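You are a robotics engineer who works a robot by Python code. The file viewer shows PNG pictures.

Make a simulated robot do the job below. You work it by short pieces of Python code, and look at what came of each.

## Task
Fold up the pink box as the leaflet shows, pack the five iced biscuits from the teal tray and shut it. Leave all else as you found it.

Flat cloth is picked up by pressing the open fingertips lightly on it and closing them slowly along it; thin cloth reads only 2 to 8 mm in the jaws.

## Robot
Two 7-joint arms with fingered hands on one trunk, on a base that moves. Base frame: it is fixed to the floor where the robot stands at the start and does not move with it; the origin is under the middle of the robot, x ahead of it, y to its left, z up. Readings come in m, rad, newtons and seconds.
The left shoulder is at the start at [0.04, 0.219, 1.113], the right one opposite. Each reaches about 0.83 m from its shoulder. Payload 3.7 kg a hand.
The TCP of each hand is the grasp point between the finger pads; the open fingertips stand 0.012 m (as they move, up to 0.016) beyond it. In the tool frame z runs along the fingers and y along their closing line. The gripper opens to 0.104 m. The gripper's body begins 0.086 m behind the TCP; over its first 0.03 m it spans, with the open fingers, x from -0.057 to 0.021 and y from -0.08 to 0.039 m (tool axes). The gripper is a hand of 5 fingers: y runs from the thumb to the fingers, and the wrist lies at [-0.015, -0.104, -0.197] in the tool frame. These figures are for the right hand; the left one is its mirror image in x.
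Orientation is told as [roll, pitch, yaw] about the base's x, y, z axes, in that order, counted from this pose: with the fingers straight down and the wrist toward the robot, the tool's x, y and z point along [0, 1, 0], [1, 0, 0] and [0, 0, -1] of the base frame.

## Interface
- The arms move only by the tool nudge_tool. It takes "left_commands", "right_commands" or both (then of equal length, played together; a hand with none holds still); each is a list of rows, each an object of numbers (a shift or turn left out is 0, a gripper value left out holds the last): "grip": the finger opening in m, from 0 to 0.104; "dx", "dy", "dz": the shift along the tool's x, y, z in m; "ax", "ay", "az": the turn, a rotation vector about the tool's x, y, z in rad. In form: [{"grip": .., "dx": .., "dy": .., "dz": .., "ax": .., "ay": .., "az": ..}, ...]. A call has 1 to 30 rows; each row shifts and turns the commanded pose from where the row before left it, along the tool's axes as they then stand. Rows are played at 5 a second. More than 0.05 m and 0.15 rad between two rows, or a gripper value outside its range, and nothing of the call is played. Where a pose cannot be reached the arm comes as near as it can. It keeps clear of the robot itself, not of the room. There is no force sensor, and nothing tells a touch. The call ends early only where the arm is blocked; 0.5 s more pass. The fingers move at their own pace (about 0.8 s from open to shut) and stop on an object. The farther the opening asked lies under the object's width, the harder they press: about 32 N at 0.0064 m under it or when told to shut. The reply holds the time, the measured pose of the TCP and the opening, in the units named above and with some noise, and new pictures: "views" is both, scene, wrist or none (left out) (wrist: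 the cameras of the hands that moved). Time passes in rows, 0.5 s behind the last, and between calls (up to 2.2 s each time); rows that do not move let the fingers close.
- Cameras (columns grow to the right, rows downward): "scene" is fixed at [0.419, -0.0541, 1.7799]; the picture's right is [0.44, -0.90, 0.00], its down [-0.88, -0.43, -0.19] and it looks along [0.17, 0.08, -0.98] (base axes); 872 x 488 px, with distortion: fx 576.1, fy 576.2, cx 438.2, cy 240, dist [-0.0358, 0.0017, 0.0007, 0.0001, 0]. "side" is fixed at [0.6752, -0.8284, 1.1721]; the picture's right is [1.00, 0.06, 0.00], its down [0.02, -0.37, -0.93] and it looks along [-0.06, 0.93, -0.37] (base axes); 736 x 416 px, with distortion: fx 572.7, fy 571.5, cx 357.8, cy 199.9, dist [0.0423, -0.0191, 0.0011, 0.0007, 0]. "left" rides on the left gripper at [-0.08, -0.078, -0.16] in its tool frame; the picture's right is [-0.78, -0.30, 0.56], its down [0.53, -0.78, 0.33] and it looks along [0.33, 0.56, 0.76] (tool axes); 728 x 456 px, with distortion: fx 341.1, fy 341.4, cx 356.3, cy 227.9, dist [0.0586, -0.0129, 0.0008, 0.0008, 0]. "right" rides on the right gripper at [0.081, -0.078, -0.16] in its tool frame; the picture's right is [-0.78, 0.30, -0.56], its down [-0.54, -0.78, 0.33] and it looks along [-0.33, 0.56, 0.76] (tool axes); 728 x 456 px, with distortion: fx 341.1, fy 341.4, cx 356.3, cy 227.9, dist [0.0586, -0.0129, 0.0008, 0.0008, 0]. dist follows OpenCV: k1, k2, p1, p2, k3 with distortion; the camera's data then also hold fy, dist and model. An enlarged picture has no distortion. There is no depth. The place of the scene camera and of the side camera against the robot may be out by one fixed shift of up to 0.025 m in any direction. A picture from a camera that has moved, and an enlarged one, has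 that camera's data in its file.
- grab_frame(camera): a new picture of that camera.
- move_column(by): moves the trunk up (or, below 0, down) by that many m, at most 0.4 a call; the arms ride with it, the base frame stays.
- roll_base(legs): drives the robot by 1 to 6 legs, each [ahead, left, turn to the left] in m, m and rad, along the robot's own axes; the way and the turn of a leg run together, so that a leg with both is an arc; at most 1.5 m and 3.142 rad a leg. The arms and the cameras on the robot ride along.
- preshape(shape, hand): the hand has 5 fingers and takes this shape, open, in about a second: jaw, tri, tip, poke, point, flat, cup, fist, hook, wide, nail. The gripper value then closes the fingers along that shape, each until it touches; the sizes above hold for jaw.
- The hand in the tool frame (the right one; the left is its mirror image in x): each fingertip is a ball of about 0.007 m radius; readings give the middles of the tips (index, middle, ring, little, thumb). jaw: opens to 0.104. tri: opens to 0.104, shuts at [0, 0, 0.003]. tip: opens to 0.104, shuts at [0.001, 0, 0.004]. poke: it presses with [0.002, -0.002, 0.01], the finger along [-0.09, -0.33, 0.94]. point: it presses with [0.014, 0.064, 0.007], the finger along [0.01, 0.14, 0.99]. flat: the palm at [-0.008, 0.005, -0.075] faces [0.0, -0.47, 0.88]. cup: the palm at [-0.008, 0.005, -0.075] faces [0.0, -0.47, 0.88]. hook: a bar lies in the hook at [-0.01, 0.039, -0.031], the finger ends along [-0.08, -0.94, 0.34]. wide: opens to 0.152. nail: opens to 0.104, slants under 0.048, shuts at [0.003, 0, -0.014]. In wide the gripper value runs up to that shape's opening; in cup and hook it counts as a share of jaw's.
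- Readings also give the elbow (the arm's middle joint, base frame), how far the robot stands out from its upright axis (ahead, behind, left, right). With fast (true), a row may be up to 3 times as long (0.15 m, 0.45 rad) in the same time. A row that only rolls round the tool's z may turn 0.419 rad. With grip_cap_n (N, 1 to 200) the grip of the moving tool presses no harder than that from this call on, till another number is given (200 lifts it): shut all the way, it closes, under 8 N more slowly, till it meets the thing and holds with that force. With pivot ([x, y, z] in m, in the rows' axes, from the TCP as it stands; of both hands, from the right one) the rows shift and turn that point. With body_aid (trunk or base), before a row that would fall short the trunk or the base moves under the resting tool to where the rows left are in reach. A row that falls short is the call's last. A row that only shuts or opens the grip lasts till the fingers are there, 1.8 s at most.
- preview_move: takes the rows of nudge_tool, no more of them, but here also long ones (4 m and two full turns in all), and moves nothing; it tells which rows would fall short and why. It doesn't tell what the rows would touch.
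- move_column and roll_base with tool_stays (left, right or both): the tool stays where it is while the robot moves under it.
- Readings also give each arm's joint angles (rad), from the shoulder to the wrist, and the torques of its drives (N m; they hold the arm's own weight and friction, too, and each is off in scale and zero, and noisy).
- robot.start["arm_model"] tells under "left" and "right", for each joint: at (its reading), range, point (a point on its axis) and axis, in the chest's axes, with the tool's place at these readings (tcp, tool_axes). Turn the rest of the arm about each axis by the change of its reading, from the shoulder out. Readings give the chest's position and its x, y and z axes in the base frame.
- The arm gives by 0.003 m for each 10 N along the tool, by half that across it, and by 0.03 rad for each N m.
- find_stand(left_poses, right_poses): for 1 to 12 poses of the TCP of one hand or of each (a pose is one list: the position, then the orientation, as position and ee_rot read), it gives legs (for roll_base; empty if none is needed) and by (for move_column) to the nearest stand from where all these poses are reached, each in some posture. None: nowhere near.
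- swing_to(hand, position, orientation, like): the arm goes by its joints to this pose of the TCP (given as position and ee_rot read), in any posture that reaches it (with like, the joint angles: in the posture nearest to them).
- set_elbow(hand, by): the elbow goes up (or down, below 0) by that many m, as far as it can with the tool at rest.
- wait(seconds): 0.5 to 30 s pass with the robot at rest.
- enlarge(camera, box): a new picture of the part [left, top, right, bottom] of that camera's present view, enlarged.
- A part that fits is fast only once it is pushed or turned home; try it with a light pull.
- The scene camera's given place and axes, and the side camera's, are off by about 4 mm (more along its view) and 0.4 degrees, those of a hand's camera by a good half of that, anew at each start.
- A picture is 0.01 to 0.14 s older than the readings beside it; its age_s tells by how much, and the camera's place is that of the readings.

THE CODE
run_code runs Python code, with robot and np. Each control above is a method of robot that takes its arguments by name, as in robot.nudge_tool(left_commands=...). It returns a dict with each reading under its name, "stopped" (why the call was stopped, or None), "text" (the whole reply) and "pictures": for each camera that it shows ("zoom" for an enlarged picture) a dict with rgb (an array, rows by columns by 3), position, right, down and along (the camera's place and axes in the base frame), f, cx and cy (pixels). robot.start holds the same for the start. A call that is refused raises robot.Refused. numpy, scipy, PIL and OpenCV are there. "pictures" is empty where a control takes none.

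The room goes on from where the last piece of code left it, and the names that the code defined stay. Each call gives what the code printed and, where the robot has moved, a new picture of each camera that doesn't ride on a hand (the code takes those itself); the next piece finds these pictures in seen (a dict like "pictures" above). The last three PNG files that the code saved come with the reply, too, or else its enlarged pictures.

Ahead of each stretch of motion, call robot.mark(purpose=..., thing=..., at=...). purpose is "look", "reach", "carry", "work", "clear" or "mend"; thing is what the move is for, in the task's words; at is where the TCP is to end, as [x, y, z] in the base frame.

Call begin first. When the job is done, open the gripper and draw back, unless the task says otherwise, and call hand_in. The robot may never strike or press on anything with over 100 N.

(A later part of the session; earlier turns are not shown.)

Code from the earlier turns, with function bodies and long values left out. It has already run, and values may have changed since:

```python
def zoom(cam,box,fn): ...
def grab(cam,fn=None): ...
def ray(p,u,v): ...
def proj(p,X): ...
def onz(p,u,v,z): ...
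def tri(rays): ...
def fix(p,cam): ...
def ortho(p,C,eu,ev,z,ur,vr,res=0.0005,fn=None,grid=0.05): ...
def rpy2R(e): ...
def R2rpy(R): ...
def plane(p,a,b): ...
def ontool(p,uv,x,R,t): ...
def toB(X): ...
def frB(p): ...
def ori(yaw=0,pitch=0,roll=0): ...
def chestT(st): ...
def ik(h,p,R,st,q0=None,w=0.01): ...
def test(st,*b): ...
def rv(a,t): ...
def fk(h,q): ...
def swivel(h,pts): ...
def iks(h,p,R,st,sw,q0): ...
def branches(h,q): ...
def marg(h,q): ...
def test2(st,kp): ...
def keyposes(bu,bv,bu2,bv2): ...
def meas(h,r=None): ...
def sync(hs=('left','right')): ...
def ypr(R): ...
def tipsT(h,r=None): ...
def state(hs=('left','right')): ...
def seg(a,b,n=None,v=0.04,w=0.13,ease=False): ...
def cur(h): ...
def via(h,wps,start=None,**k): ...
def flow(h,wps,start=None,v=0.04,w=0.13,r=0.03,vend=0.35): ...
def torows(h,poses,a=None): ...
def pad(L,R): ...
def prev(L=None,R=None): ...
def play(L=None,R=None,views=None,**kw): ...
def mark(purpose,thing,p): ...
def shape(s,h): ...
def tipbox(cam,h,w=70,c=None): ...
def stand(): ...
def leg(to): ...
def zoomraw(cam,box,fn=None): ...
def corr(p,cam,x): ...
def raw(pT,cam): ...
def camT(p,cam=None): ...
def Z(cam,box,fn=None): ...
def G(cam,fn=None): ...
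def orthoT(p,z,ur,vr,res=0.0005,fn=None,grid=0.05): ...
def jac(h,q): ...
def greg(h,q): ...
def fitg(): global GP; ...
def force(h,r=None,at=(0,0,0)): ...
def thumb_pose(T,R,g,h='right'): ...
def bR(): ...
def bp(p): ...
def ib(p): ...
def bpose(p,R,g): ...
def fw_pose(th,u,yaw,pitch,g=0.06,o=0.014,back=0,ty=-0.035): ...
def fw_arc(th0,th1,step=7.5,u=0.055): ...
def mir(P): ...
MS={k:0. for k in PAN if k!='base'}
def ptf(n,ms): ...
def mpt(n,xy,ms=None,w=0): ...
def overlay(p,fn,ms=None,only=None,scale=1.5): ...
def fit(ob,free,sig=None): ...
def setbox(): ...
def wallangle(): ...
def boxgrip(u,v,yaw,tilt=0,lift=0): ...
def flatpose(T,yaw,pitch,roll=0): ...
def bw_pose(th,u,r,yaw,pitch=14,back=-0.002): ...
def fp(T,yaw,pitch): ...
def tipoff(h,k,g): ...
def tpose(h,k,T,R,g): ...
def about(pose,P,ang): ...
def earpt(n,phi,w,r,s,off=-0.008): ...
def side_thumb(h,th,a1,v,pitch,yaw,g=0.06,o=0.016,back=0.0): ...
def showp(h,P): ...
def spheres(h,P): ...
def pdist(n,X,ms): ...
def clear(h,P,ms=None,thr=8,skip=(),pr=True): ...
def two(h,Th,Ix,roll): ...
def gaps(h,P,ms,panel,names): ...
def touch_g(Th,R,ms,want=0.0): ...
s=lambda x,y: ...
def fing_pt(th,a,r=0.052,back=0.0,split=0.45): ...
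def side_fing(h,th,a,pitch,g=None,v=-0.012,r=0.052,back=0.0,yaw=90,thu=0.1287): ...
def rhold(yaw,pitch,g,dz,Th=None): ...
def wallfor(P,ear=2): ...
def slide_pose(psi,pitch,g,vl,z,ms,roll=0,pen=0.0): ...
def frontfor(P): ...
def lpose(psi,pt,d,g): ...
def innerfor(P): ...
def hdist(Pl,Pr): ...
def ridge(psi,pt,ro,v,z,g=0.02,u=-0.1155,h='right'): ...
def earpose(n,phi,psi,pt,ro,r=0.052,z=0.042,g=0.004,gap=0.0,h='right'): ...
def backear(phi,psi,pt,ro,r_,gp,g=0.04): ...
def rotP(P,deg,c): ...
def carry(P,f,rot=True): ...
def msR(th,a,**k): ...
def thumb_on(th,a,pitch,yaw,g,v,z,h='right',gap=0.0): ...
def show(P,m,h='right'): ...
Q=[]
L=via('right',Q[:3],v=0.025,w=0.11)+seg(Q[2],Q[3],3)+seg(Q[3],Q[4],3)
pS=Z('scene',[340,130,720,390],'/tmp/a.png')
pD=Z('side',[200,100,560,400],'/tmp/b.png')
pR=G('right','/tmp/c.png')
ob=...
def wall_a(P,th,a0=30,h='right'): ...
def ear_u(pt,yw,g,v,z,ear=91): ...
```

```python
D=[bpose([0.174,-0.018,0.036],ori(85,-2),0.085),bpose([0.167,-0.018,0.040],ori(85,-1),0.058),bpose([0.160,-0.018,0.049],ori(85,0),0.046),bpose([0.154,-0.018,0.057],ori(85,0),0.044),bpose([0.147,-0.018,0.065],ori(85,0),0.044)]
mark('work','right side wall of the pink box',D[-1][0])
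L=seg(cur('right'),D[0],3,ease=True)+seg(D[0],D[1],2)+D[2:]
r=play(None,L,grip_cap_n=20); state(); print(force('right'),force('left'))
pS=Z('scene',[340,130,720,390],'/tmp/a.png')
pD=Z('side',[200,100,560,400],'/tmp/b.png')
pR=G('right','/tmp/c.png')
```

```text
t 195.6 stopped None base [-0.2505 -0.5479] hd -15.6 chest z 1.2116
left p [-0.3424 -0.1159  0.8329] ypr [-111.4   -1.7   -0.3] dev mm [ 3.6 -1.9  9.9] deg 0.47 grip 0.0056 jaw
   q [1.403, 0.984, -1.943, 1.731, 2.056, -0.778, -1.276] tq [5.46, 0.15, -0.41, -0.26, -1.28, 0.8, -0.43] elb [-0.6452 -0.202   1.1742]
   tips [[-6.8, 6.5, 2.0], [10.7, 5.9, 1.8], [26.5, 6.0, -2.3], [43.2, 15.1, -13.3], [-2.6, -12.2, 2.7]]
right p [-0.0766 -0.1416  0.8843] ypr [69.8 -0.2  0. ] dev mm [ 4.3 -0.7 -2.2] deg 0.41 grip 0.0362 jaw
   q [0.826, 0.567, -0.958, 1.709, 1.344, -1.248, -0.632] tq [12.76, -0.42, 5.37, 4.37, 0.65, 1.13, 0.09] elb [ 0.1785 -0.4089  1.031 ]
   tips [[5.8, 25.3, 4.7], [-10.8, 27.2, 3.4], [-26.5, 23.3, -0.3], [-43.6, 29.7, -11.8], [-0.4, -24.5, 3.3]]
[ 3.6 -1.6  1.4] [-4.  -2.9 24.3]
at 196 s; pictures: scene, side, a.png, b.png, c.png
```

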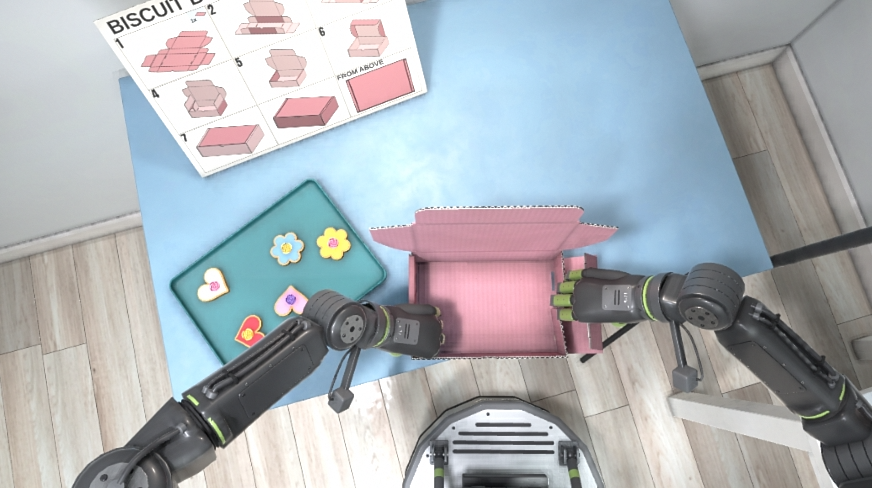

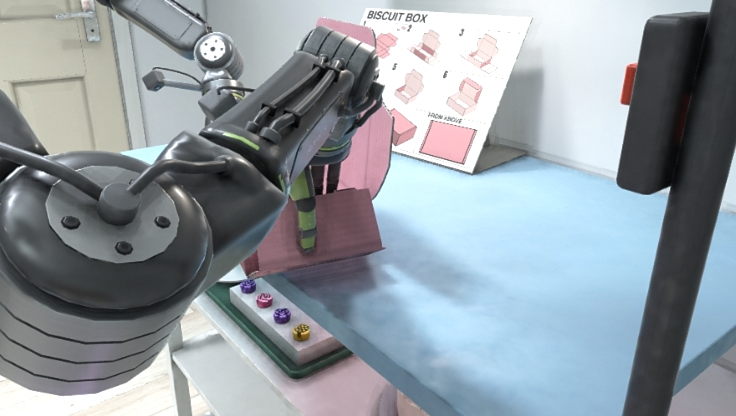

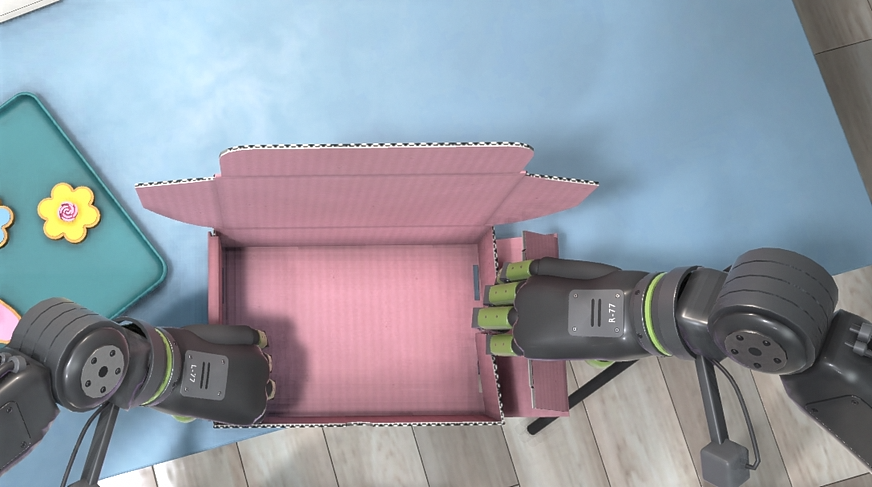

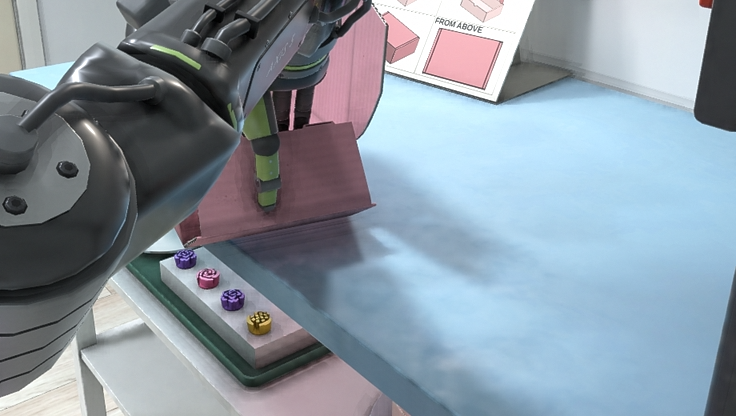

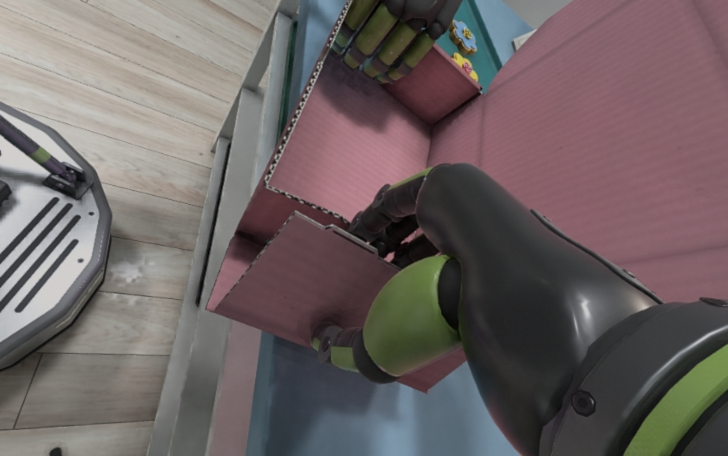

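```python
ob=[(pS,(557,235),'sideR',(189,78)),(pS,(569,416),'sideR',(189,-78)),(pS,(524,231),'innerR',(263,70.5)),(pS,(535,408),'innerR',(263,-70.5)),
(pS,(598,184),'flapR',(169,267)),(pS,(136,187),'flapL',(-169,267)),(pS,(502,423),'front',(117,-145)),(pS,(213,427),'front',(-117,-145)),
(pS,(476,282),'base',(114,40)),
(pD,(352,122),'innerR',(263,70.5)),(pD,(376,205),'sideR',(189,78)),
(pR,(207,310),'sideR',(189,-78)),(pR,(296,211),'innerR',(263,-70.5)),(pR,(237,232),'sideR',(120,-78))]
MS.update(innerR=42,spineR=50,sideR=30)
fit(ob,['u','v','yaw','ry','sideR','spineR','front','back'])
overlay(pS,'/tmp/a.png'); overlay(pD,'/tmp/b.png'); overlay(pR,'/tmp/c.png')
print({k:np.round(ib(v)*1e3) for k,v in tipsT('right').items()} if isinstance(tipsT('right'),dict) else np.round([ib(v)*1e3 for v in tipsT('right')]))
```

```text
{'u': -218.6, 'v': -86.2, 'yaw': -14.6, 'ry': -0.2, 'sideR': 31.4, 'spineR': 54.7, 'front': 84.4, 'back': 86.2} res mm [1.6 0.8 1.9 1.1 1.4 1.8 1.2 0.8 0.5 3.8 1.4 2.  3.4 0.5]
[[126. -21.  58.]
 [125.  -4.  59.]
 [131.  11.  63.]
 [126.  29.  74.]
 [176. -19.  60.]]
at 196 s; pictures: a.png, b.png, c.png
```

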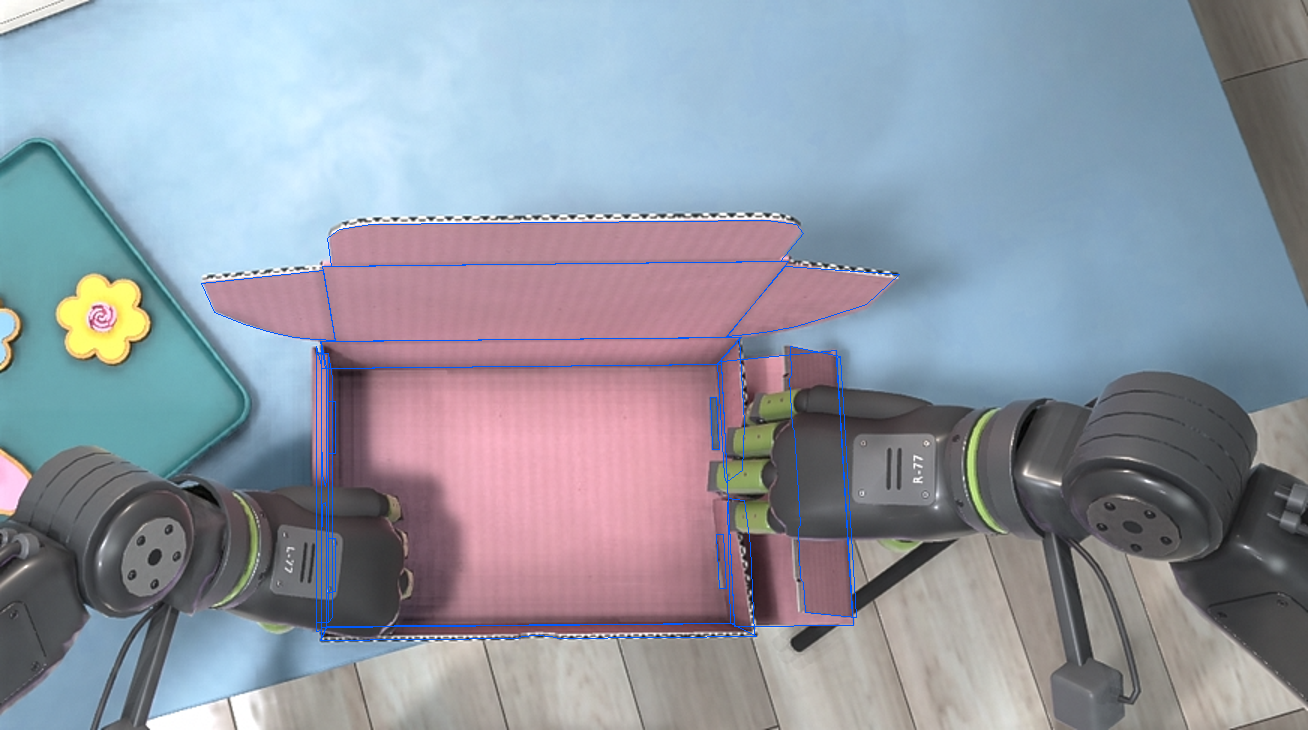

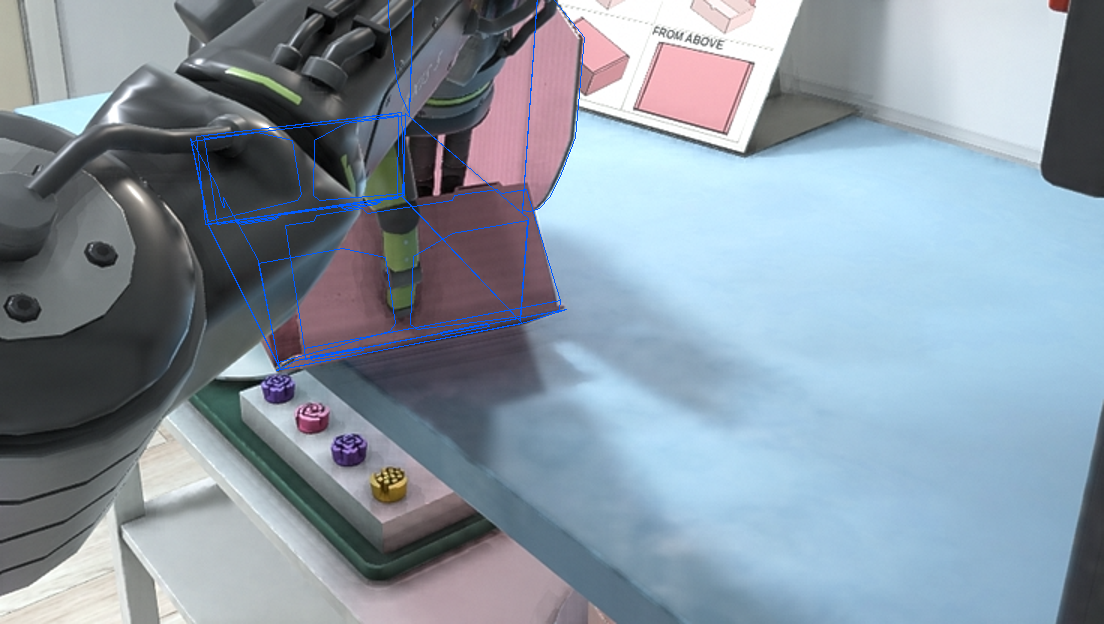

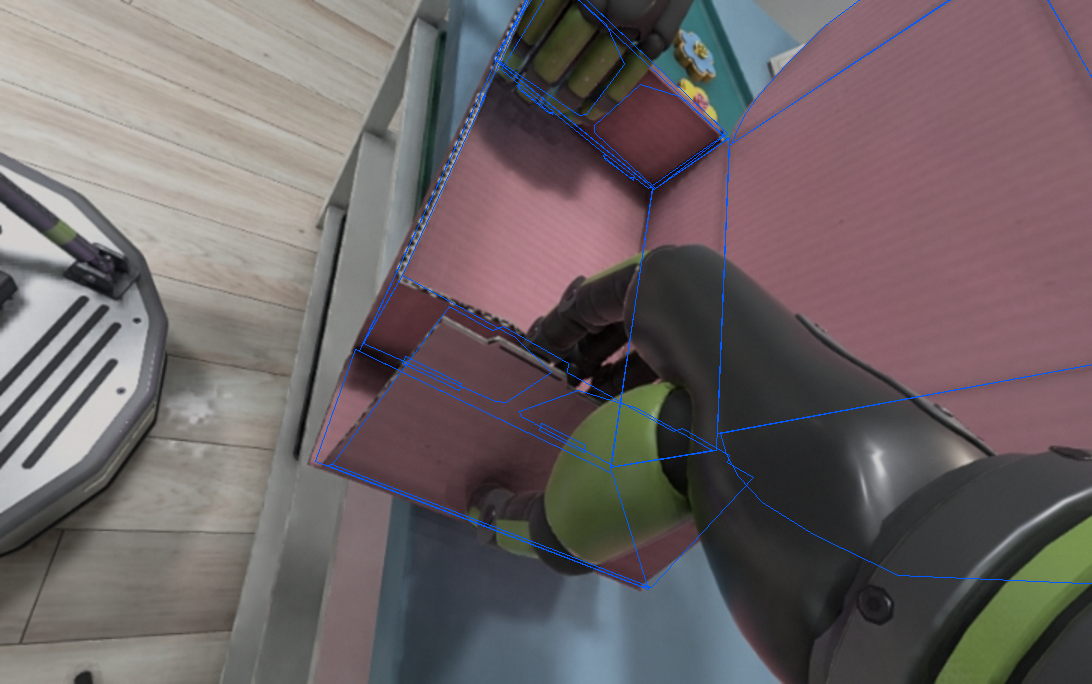

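```python
setbox()
def seat(th,pt,g,dz,yw=85,v=-0.018):
    """thumb tip touching the corner from outside, dz over the outer wall's top edge"""
    R=ori(yw,pt); zc=0.0015+0.069*np.sin(np.radians(th)); res=None
    for a in np.arange(55,112,2.0):
        m=msR(th,a,earFR=90,earBR=90)
        for u in np.arange(0.205,0.13,-0.001):
            X=bp([u,v,zc+dz])[None]
            if min(pdist(n,X,m)[0] for n in ('sideR','spineR','innerR'))<=7: break
        P=tpose('right','thumb',[u,v,zc+dz],R,g); nm,X,r=spheres('right',P); d=pdist('innerR',X,m)-r*1e3
        k=[i for i,n in enumerate(nm) if not n.startswith(('thumbTip','thumb1'))]; dm=d[k].min()
        if res is None or dm>res[0]: res=(dm,a,P,nm[k[int(d[k].argmin())]],u)
    return res
for th in (15,45):
  for pt in (-5,5,15,25):
    for g in (0.035,0.05,0.065):
        dm,a,P,who,u=seat(th,pt,g,0.0); nm,X,r=spheres('right',P); k=[i for i,n in enumerate(nm) if n.startswith(('index','ring'))]
        B=np.array([ib(x) for x in X[k]]); lo=B[:,2]<0.062
        print(th,pt,g,'clear %.1f a %d %s'%(dm,a,who),'thumb u %.3f'%u,'index',np.round(ib(X[nm.index('indexTip')])*1e3),'backs u',np.round((B[lo,0]-r[k][lo]).min()*1e3) if lo.any() else None)
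```

```text
15 -5 0.035 clear 2.5 a 93 palm thumb u 0.195 index [145. -20.  14.] backs u 117.0
15 -5 0.05 clear 3.4 a 105 thumb2 thumb u 0.195 index [130. -18.  13.] backs u 106.0
15 -5 0.065 clear 2.9 a 111 thumb2 thumb u 0.195 index [116. -17.  11.] backs u 94.0
15 5 0.035 clear 4.0 a 85 thumb2 thumb u 0.195 index [145. -20.  23.] backs u 123.0
15 5 0.05 clear 4.5 a 95 thumb2 thumb u 0.195 index [130. -18.  24.] backs u 113.0
15 5 0.065 clear 5.0 a 111 thumb2 thumb u 0.195 index [115. -17.  25.] backs u 101.0
15 15 0.035 clear 5.7 a 75 thumb2 thumb u 0.196 index [147. -20.  31.] backs u 134.0
15 15 0.05 clear 6.0 a 91 palm thumb u 0.195 index [132. -19.  35.] backs u 121.0
15 15 0.065 clear 6.3 a 103 thumb2 thumb u 0.195 index [118. -17.  39.] backs u 108.0
15 25 0.035 clear 7.0 a 65 thumb2 thumb u 0.197 index [151. -20.  39.] backs u 142.0
15 25 0.05 clear 7.6 a 79 thumb2 thumb u 0.196 index [137. -19.  46.] backs u 129.0
15 25 0.065 clear 7.4 a 95 little3 thumb u 0.195 index [122. -18.  52.] backs u 115.0
45 -5 0.035 clear 1.7 a 61 thumb3 thumb u 0.177 index [127. -20.  45.] backs u 109.0
45 -5 0.05 clear 3.4 a 69 palm thumb u 0.177 index [112. -18.  44.] backs u 96.0
45 -5 0.065 clear 4.7 a 91 thumb2 thumb u 0.177 index [ 98. -17.  42.] backs u 82.0
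45 5 0.035 clear 3.4 a 55 palm thumb u 0.177 index [127. -20.  54.] backs u 116.0
45 5 0.05 clear 5.1 a 61 thumb2 thumb u 0.177 index [112. -18.  55.] backs u 105.0
45 5 0.065 clear 6.0 a 79 thumb2 thumb u 0.177 index [ 97. -17.  56.] backs u 90.0
45 15 0.035 clear 2.2 a 55 palm thumb u 0.177 index [128. -20.  62.] backs u None
45 15 0.05 clear 5.4 a 55 palm thumb u 0.177 index [114. -19.  66.] backs u None
45 15 0.065 clear 7.2 a 71 little3 thumb u 0.177 index [100. -17.  70.] backs u None
45 25 0.035 clear -5.5 a 55 little3 thumb u 0.177 index [131. -20.  70.] backs u None
45 25 0.05 clear 3.7 a 55 little3 thumb u 0.177 index [118. -19.  77.] backs u None
45 25 0.065 clear 8.2 a 59 thumb2 thumb u 0.177 index [104. -18.  83.] backs u None
at 196 s; pictures: none, as the robot has not moved
```

```python
def two(tT,tI,yw=85,v=-0.018):
    d=np.array(tI)-np.array(tT); L=np.hypot(*d); pt=np.degrees(np.arctan2(d[1],-d[0])); g=L-0.0146
    return tpose('right','thumb',[tT[0],v,tT[1]],ori(yw,pt),g),pt,g
def rng(P,th):
    nm,X,r=spheres('right',P); ok=[]
    for a in np.arange(40,125,2.0):
        m=msR(th,a); 
        if (pdist('innerR',X,m)-r*1e3).min()>-0.7: ok.append(a)
    k=[i for i,n in enumerate(nm) if n.startswith(('index','ring'))]; B=np.array([ib(x) for x in X[k]]); lo=B[:,2]<0.064
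    m=msR(th,ok[0] if ok else 80)
    return (ok[0],ok[-1]) if ok else None,'backs',np.round((B[lo,0]-r[k][lo]).min()*1e3) if lo.any() else None,gaps('right',P,m,'sideR',['thumb','index']),gaps('right',P,m,'spineR',['thumb']),gaps('right',P,m,'innerR',['palm','thumbTip'])
KP=[(20,(0.204,0.045),(0.126,0.050)),(17,(0.208,0.018),(0.128,0.038)),(17,(0.194,0.016),(0.130,0.038)),(25,(0.190,0.026),(0.129,0.044)),(33,(0.1855,0.035),(0.128,0.049)),(41,(0.180,0.0435),(0.127,0.053)),(49,(0.1735,0.051),(0.125,0.057))]
E=[]
for th,tT,tI in KP:
    P,pt,g=two(tT,tI); E.append(P); print(th,'pitch %.0f g %.3f'%(pt,g),[x if not isinstance(x,dict) else {k:float(v) for k,v in x.items()} for x in rng(P,th)])
```

```text
20 pitch 4 g 0.064 [(np.float64(68.0), np.float64(116.0)), 'backs', np.float64(116.0), {'thumb': 19.2, 'index': 33.8}, {'thumb': 13.1}, {'palm': 29.2, 'thumbTip': 6.8}]
17 pitch 14 g 0.068 [(np.float64(68.0), np.float64(96.0)), 'backs', np.float64(118.0), {'thumb': 14.3, 'index': 22.9}, {'thumb': 11.6}, {'palm': 8.1, 'thumbTip': 12.2}]
17 pitch 19 g 0.053 [(np.float64(70.0), np.float64(92.0)), 'backs', np.float64(120.0), {'thumb': 1.5, 'index': 22.4}, {'thumb': 0.5}, {'palm': 4.6, 'thumbTip': 4.8}]
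25 pitch 16 g 0.049 [(np.float64(64.0), np.float64(84.0)), 'backs', np.float64(118.0), {'thumb': 0.4, 'index': 25.2}, {'thumb': -0.0}, {'palm': 4.1, 'thumbTip': 4.1}]
33 pitch 14 g 0.045 [(np.float64(56.0), np.float64(76.0)), 'backs', np.float64(118.0), {'thumb': 0.2, 'index': 26.1}, {'thumb': -0.0}, {'palm': 3.9, 'thumbTip': 3.9}]
41 pitch 10 g 0.039 [(np.float64(50.0), np.float64(68.0)), 'backs', np.float64(116.0), {'thumb': 0.0, 'index': 25.0}, {'thumb': -0.1}, {'palm': 3.0, 'thumbTip': 3.7}]
49 pitch 7 g 0.034 [(np.float64(42.0), np.float64(52.0)), 'backs', np.float64(114.0), {'thumb': 0.0, 'index': 23.5}, {'thumb': -0.1}, {'palm': 3.1, 'thumbTip': 3.5}]
at 196 s; pictures: none, as the robot has not moved
```

```python
E[0]=(E[0][0],E[0][1],0.068); E[1]=(E[1][0],E[1][1],0.072)
mark('work','right side wall of the pink box',E[1][0])
L=flow('right',E[:2],v=0.018,w=0.08,r=0.008); print(len(L))
r=play(None,L); state(); print(force('right'),force('left'))
pS=Z('scene',[340,130,720,390],'/tmp/a.png')
pD=Z('side',[230,150,450,330],'/tmp/b.png')
pR=G('right','/tmp/c.png')
print(np.round([ib(v)*1e3 for v in tipsT('right')]))
```

```text
5
t 197.7 stopped None base [-0.2505 -0.5479] hd -15.6 chest z 1.2116
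left p [-0.3423 -0.1158  0.8329] ypr [-111.4   -1.7   -0.3] dev mm [ 3.7 -1.8  9.9] deg 0.47 grip 0.0056 jaw
   q [1.403, 0.984, -1.943, 1.731, 2.056, -0.778, -1.276] tq [5.48, 0.42, -0.46, -0.1, -1.22, 0.73, -0.42] elb [-0.6452 -0.202   1.1742]
   tips [[-6.8, 6.5, 2.0], [10.7, 5.9, 1.8], [26.5, 6.0, -2.3], [43.2, 15.1, -13.3], [-2.6, -12.2, 2.7]]
right p [-0.0559 -0.1438  0.8527] ypr [70.4 14.1  0.1] dev mm [ 2.9 -0.9  0.3] deg 0.13 grip 0.0727 jaw
   q [0.639, 0.635, -0.827, 1.606, 1.587, -1.084, -0.998] tq [11.96, 1.55, 4.64, 4.61, 0.54, 0.54, 0.08] elb [ 0.181  -0.4556  1.0075]
   tips [[5.8, 40.5, 3.8], [-10.8, 43.1, 4.0], [-27.0, 40.3, 0.1], [-41.4, 38.6, -11.0], [0.3, -43.2, 3.1]]
[ 2.  -0.9  2.3] [-3.8 -2.6 23.9]
[[131. -17.  37.]
 [130.  -0.  38.]
 [135.  16.  41.]
 [141.  30.  51.]
 [213. -19.  18.]]
at 198 s; pictures: scene, side, a.png, b.png, c.png
```

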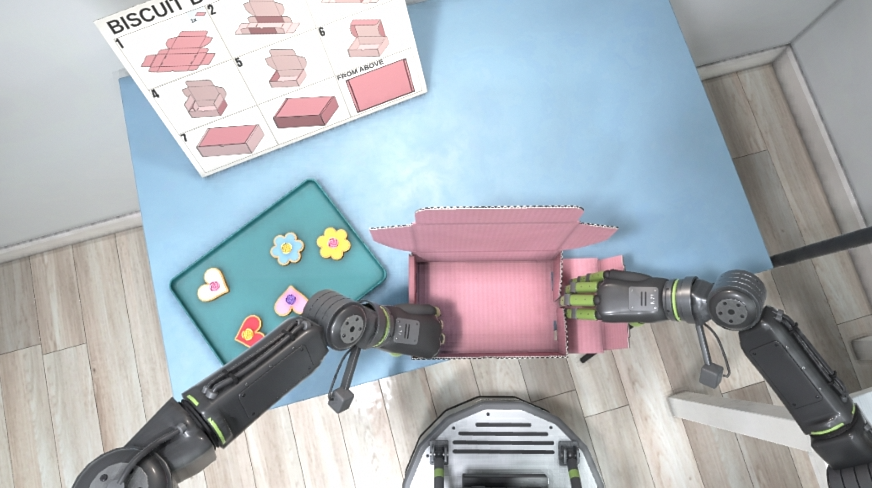

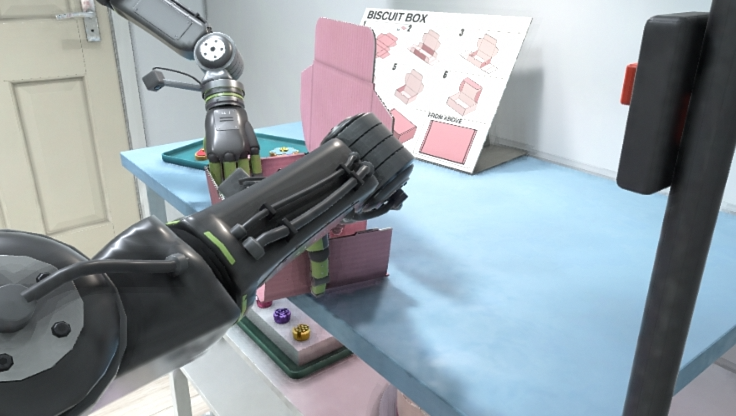

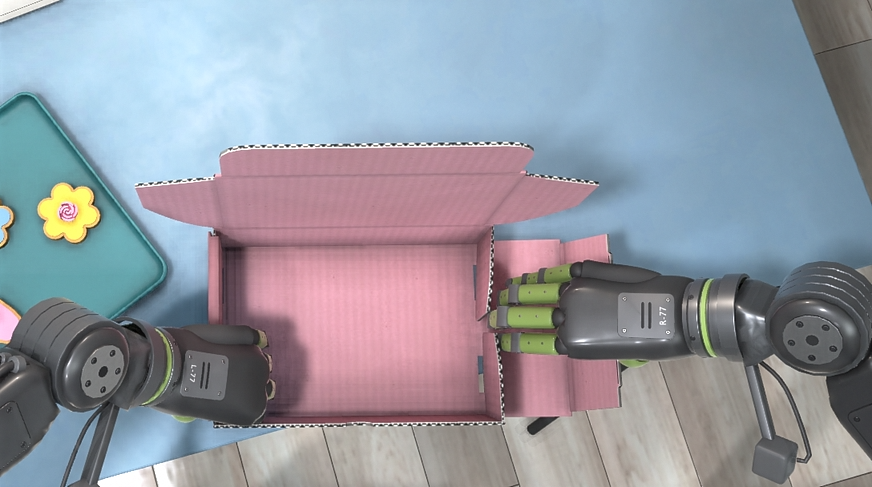

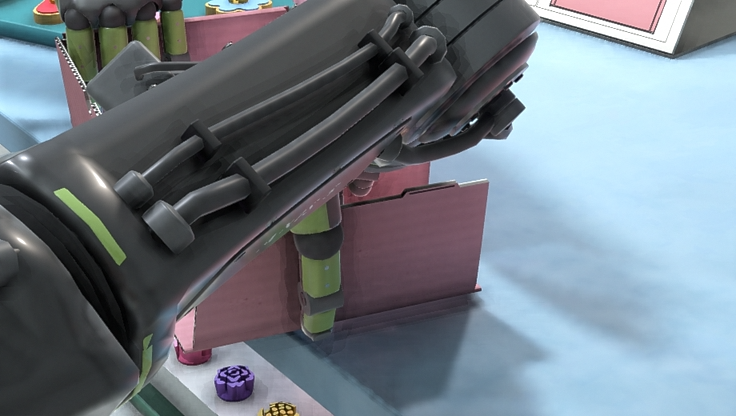

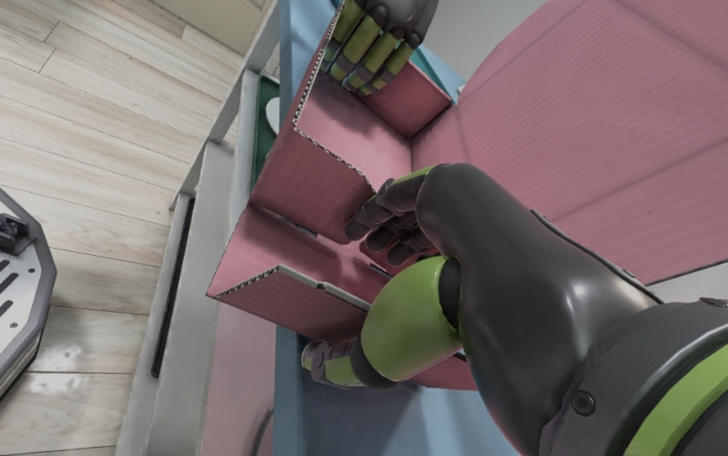

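```python
ob=[(pS,(560,240),'sideR',(189,78)),(pS,(570,416),'sideR',(189,-78)),(pS,(608,234),'innerR',(263,70.5)),(pS,(621,406),'innerR',(263,-70.5)),
(pS,(598,184),'flapR',(169,267)),(pS,(136,187),'flapL',(-169,267)),(pS,(502,423),'front',(117,-145)),(pS,(213,427),'front',(-117,-145)),
(pS,(480,374),'base',(114,-40)),
(pD,(488,181),'innerR',(263,70.5)),(pD,(481,290),'sideR',(189,78)),(pD,(194,350),'innerR',(195.5,-73.5)),
(pR,(207,295),'sideR',(189,-78)),(pR,(280,266),'innerR',(263,-70.5)),(pR,(250,200),'sideR',(120,-78))]
MS.update(innerR=32,spineR=35,sideR=5)
fit(ob,['u','v','yaw','ry','sideR','spineR','front','back'])
overlay(pD,'/tmp/b.png'); overlay(pR,'/tmp/c.png')
```

```text
{'u': -218.1, 'v': -86.3, 'yaw': -14.9, 'ry': -0.5, 'sideR': 2.8, 'spineR': 41.3, 'front': 84.4, 'back': 86.2} res mm [0.4 1.2 0.9 2.2 1.  1.9 1.3 1.  0.8 1.3 0.3 1.6 1.5 1.2 2.4]
at 198 s; pictures: b.png, c.png
```

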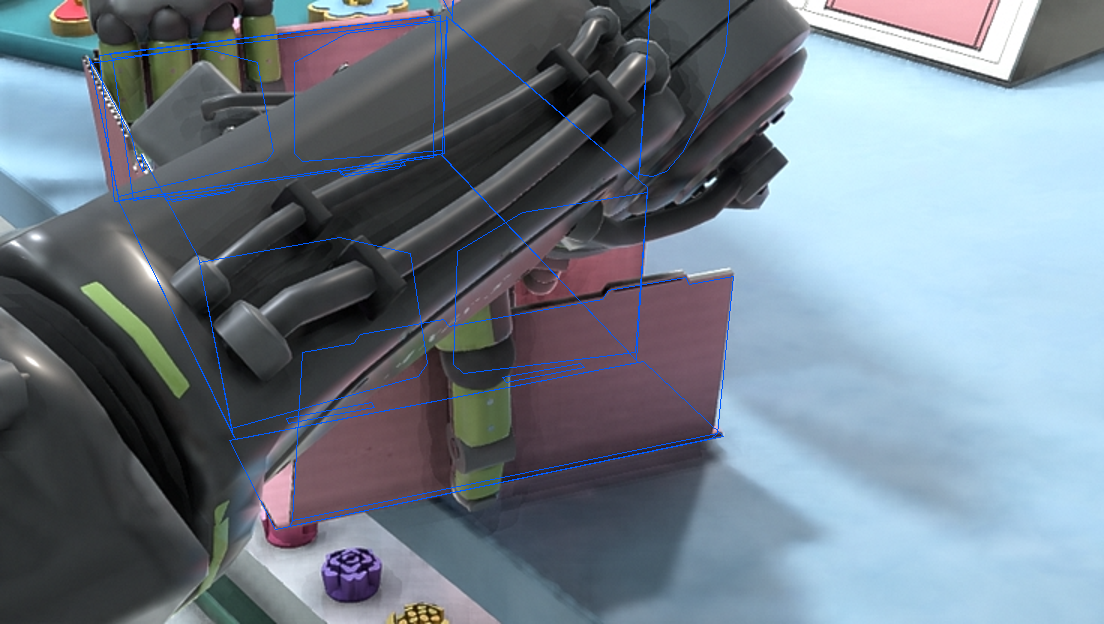

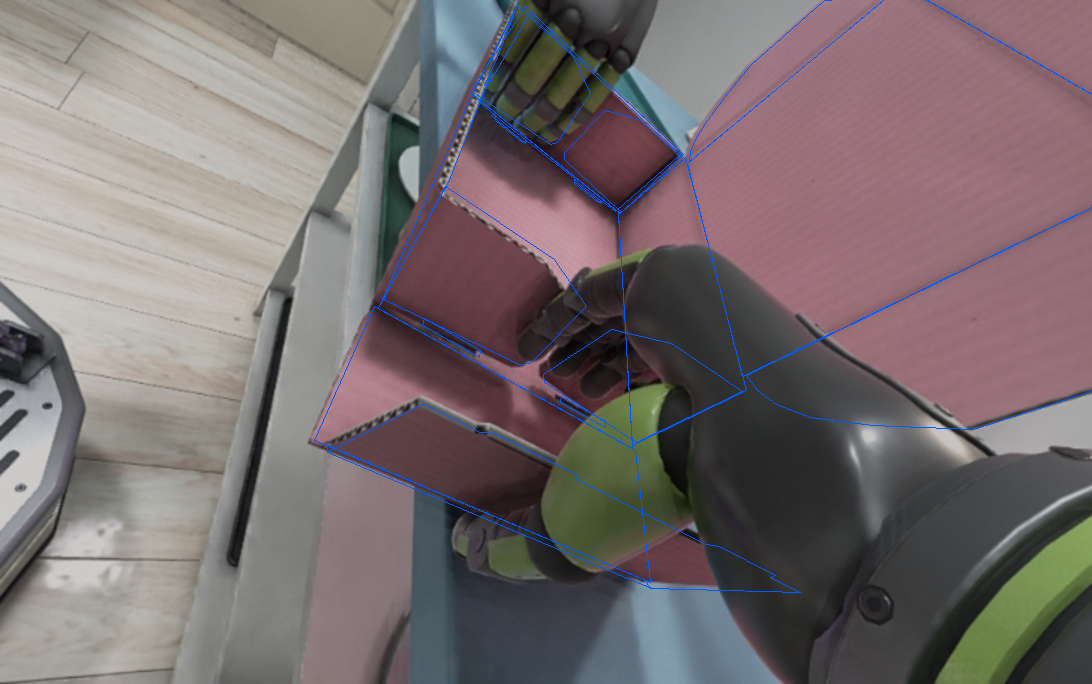

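```python
MS['ry']=0; setbox()
KP=[(3,(0.197,0.017),(0.129,0.036)),(0,(0.193,0.0075),(0.128,0.030)),(12,(0.188,0.020),(0.127,0.038)),(24,(0.184,0.033),(0.126,0.046)),(36,(0.177,0.046),(0.124,0.052)),(48,(0.168,0.057),(0.121,0.058))]
E=[]
for th,tT,tI in KP:
    P,pt,g=two(tT,tI,v=-0.02); E.append(P); print(th,'pitch %.0f g %.3f'%(pt,g),rng((P[0]+bR()@np.array([0.007,0,0]),P[1],P[2]),th)[:3])
mark('work','right side wall of the pink box',E[1][0])
L=seg(cur('right'),E[0],3)+seg(E[0],E[1],2)
r=play(None,L); state(); print(force('right'),force('left'))
pS=Z('scene',[340,130,720,390],'/tmp/a.png')
pD=Z('side',[230,150,450,330],'/tmp/b.png')
pR=G('right','/tmp/c.png')
print(np.round([ib(v)*1e3 for v in tipsT('right')]))
```

```text
3 pitch 16 g 0.056 ((np.float64(82.0), np.float64(120.0)), 'backs', np.float64(125.0))
0 pitch 19 g 0.054 ((np.float64(118.0), np.float64(122.0)), 'backs', np.float64(125.0))
12 pitch 16 g 0.049 (None, 'backs', np.float64(123.0))
24 pitch 13 g 0.045 (None, 'backs', np.float64(120.0))
36 pitch 6 g 0.039 (None, 'backs', np.float64(120.0))
48 pitch 1 g 0.032 ((np.float64(60.0), np.float64(68.0)), 'backs', np.float64(121.0))
t 199.3 stopped None base [-0.2505 -0.5479] hd -15.6 chest z 1.2135
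left p [-0.3424 -0.1159  0.8329] ypr [-111.4   -1.7   -0.3] dev mm [ 3.6 -1.9  9.9] deg 0.47 grip 0.0056 jaw
   q [1.403, 0.984, -1.943, 1.731, 2.056, -0.778, -1.278] tq [4.98, -0.5, -0.21, 0.02, -1.04, 0.76, -0.4] elb [-0.6452 -0.202   1.1742]
   tips [[-6.8, 6.5, 2.0], [10.7, 5.9, 1.8], [26.5, 6.0, -2.3], [43.2, 15.1, -13.3], [-2.6, -12.2, 2.7]]
right p [-0.0618 -0.1456  0.8453] ypr [69.7 18.9  0.1] dev mm [ 4.6 -1.2  2.2] deg 0.46 grip 0.0553 jaw
   q [0.576, 0.63, -0.785, 1.581, 1.655, -1.042, -1.096] tq [9.6, 0.21, 2.33, 4.73, 0.74, 0.46, 0.11] elb [ 0.1797 -0.4696  0.9991]
   tips [[6.1, 33.4, 4.9], [-10.9, 33.5, 4.6], [-27.8, 33.1, -0.8], [-42.0, 37.2, -12.3], [-1.3, -38.8, 3.1]]
[ 6.9 -1.8  6.4] [-5.  -2.  24.1]
[[133. -20.  30.]
 [134.  -3.  30.]
 [138.  13.  35.]
 [139.  28.  47.]
 [202. -19.   8.]]
at 199 s; pictures: scene, side, a.png, b.png, c.png
```

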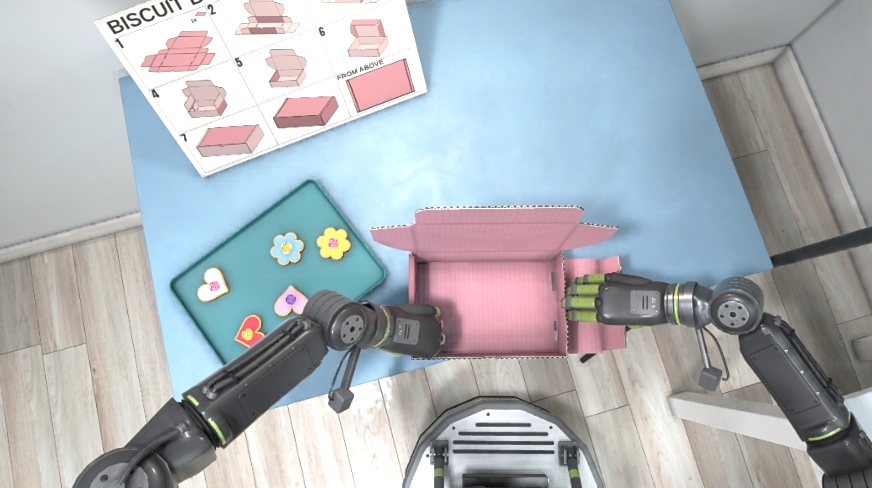

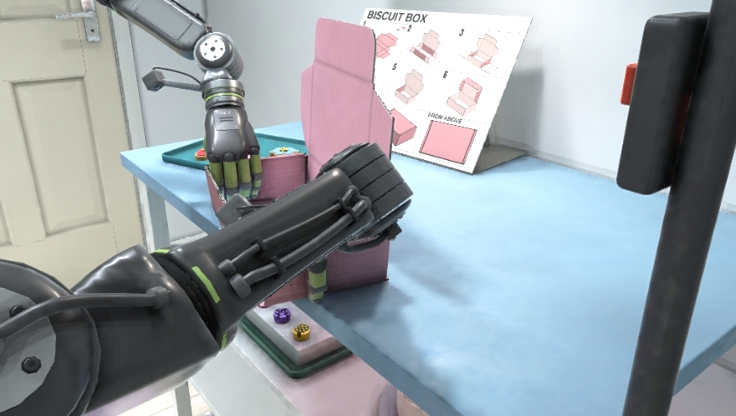

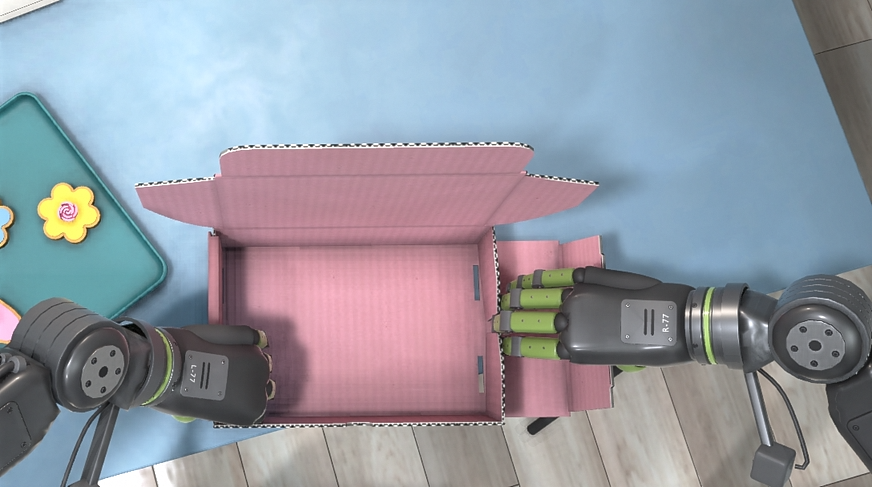

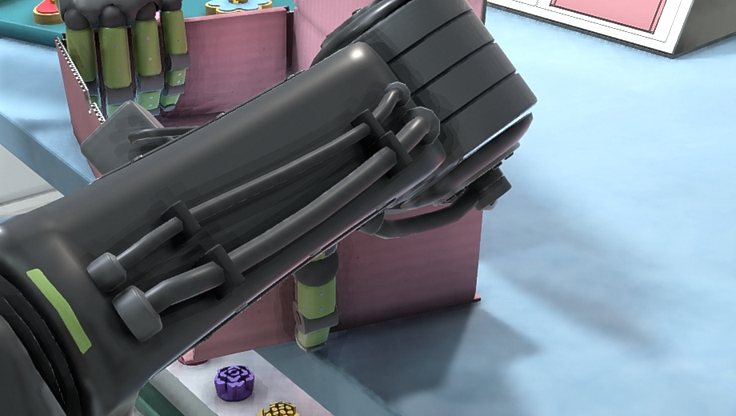

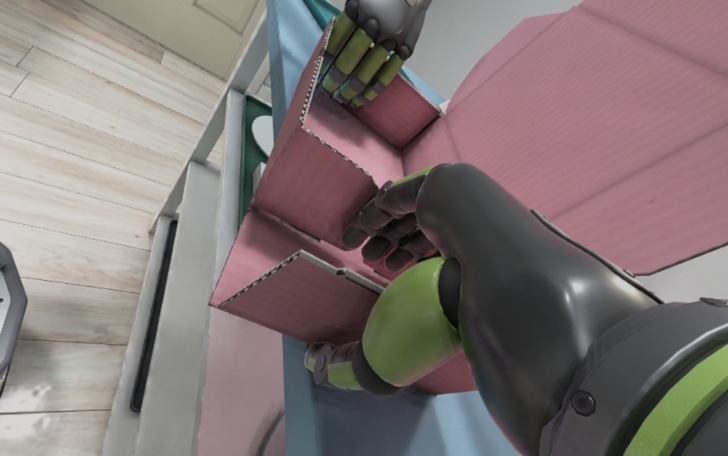

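```python
KP=[(6,(0.190,0.013),(0.124,0.034)),(12,(0.188,0.020),(0.123,0.038)),(24,(0.184,0.033),(0.122,0.045)),(36,(0.177,0.046),(0.120,0.051)),(48,(0.168,0.057),(0.118,0.057))]
E=[two(tT,tI,v=-0.02)[0] for th,tT,tI in KP]
mark('work','right side wall of the pink box',E[-1][0])
L=via('right',E,v=0.008,w=0.08); print(len(L))
r=play(None,L); state(); print(force('right'),force('left'))
pS=Z('scene',[340,130,720,390],'/tmp/a.png')
pD=Z('side',[230,150,450,330],'/tmp/b.png')
pR=G('right','/tmp/c.png')
print(np.round([ib(v)*1e3 for v in tipsT('right')]))
```

```text
8
t 201.4 stopped None base [-0.2505 -0.5479] hd -15.7 chest z 1.212
left p [-0.3424 -0.1159  0.8328] ypr [-111.4   -1.8   -0.2] dev mm [ 3.6 -1.9  9.8] deg 0.34 grip 0.0056 jaw
   q [1.401, 0.984, -1.943, 1.73, 2.056, -0.778, -1.278] tq [4.98, -0.38, 0.06, 0.69, -0.69, 0.77, -0.41] elb [-0.6452 -0.202   1.1742]
   tips [[-6.8, 6.5, 2.0], [10.1, 4.8, 1.8], [26.5, 6.0, -2.3], [43.2, 15.1, -13.3], [-2.9, -12.7, 2.8]]
right p [-0.079  -0.1403  0.8854] ypr [70.  -0.2 -0.4] dev mm [ 5.4 -0.1  3.9] deg 0.48 grip 0.032 jaw
   q [0.826, 0.56, -0.958, 1.709, 1.333, -1.248, -0.63] tq [8.82, -2.75, 2.42, 3.88, 1.05, 1.5, 0.32] elb [ 0.1746 -0.4067  1.0335]
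   tips [[6.0, 12.2, 0.8], [-10.7, 21.0, 2.0], [-27.1, 22.5, -0.3], [-41.8, 24.9, -12.1], [0.1, -18.0, 1.7]]
[10.7 -2.4  9.5] [-5.9 -1.2 23.1]
[[136. -21.  63.]
 [128.  -4.  62.]
 [128.  12.  64.]
 [127.  27.  76.]
 [166. -18.  62.]]
at 202 s; pictures: scene, side, a.png, b.png, c.png
```

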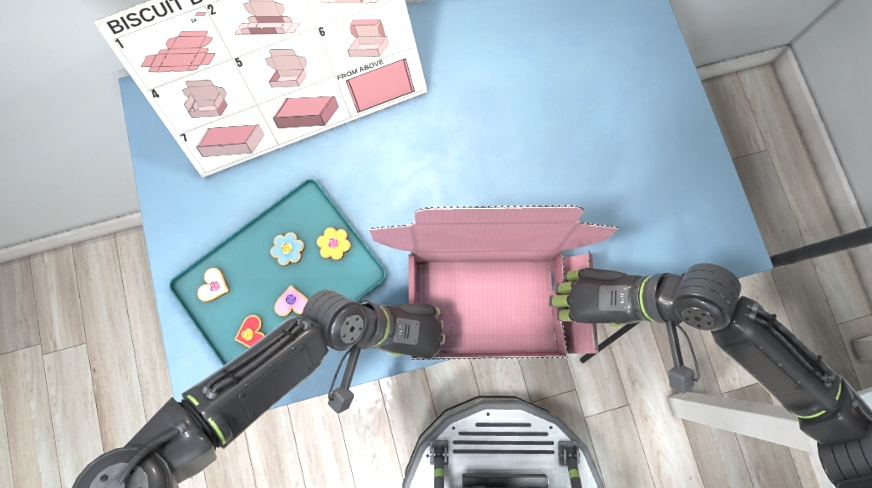

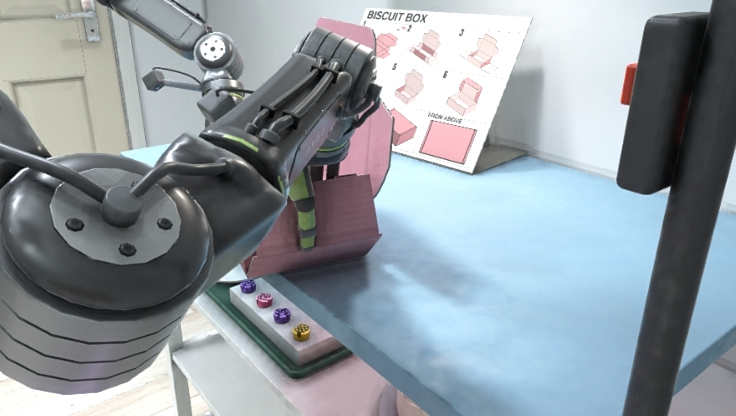

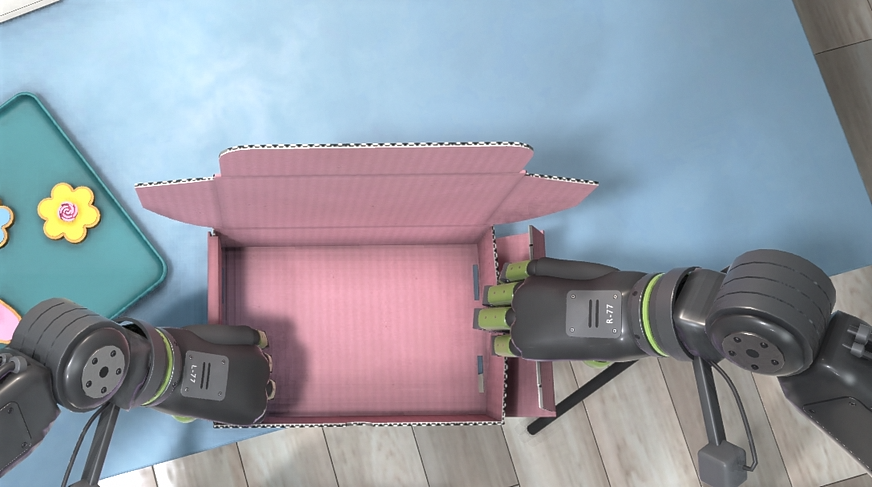

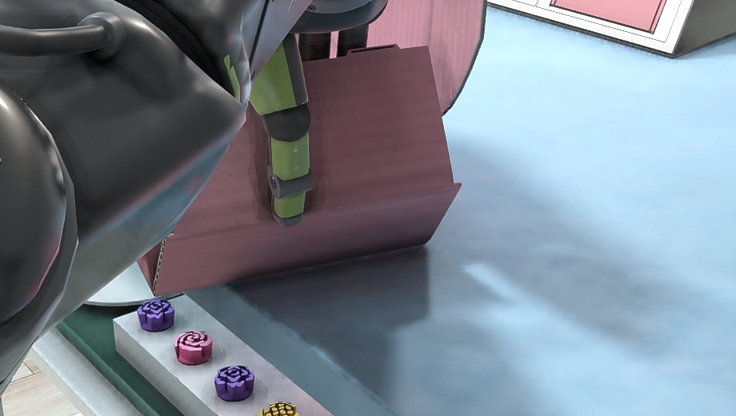

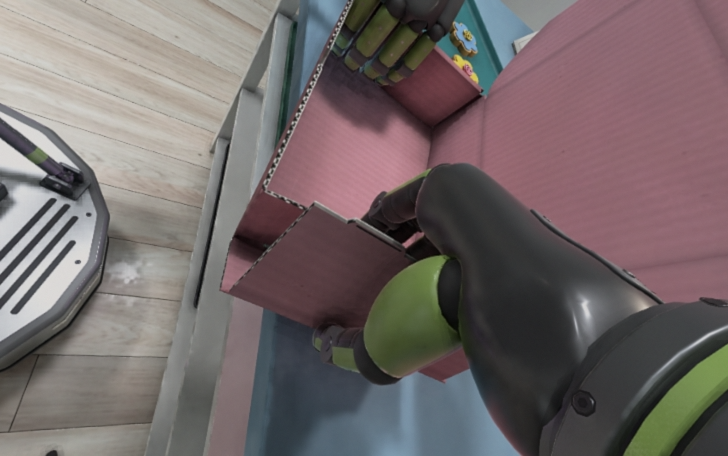

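```python
pS2=Z('scene',[530,220,650,370],'/tmp/a.png')
pR2=Z('right',[200,140,480,340],'/tmp/b.png')
pL=G('left','/tmp/c.png')
ob=[(pS,(543,232),'sideR',(189,78)),(pS,(556,416),'sideR',(189,-78)),(pS,(531,226),'innerR',(263,70.5)),(pS,(541,411),'innerR',(263,-70.5)),
(pS,(598,184),'flapR',(169,267)),(pS,(136,187),'flapL',(-169,267)),(pS,(502,423),'front',(117,-145)),(pS,(213,427),'front',(-117,-145)),
(pS,(480,374),'base',(114,-40)),
(pD,(428,46),'innerR',(263,70.5)),(pD,(461,184),'sideR',(189,78)),(pD,(427,245),'sideR',(120,78)),
(pR,(221,290),'sideR',(189,-78)),(pR,(315,202),'innerR',(263,-70.5)),(pR,(233,237),'sideR',(120,-78))]
MS.update(innerR=28,spineR=35,sideR=48)
fit(ob,['u','v','yaw','ry','sideR','spineR','front','back'])
```

```text
{'u': -219.8, 'v': -87.1, 'yaw': -14.2, 'ry': 0.6, 'sideR': 49.2, 'spineR': 37.7, 'front': 85.4, 'back': 85.8} res mm [1.4 1.  1.  3.3 2.  1.9 1.3 1.1 0.7 3.6 3.7 1.2 4.1 5.8 1.3]
at 202 s; pictures: a.png, b.png, c.png
```

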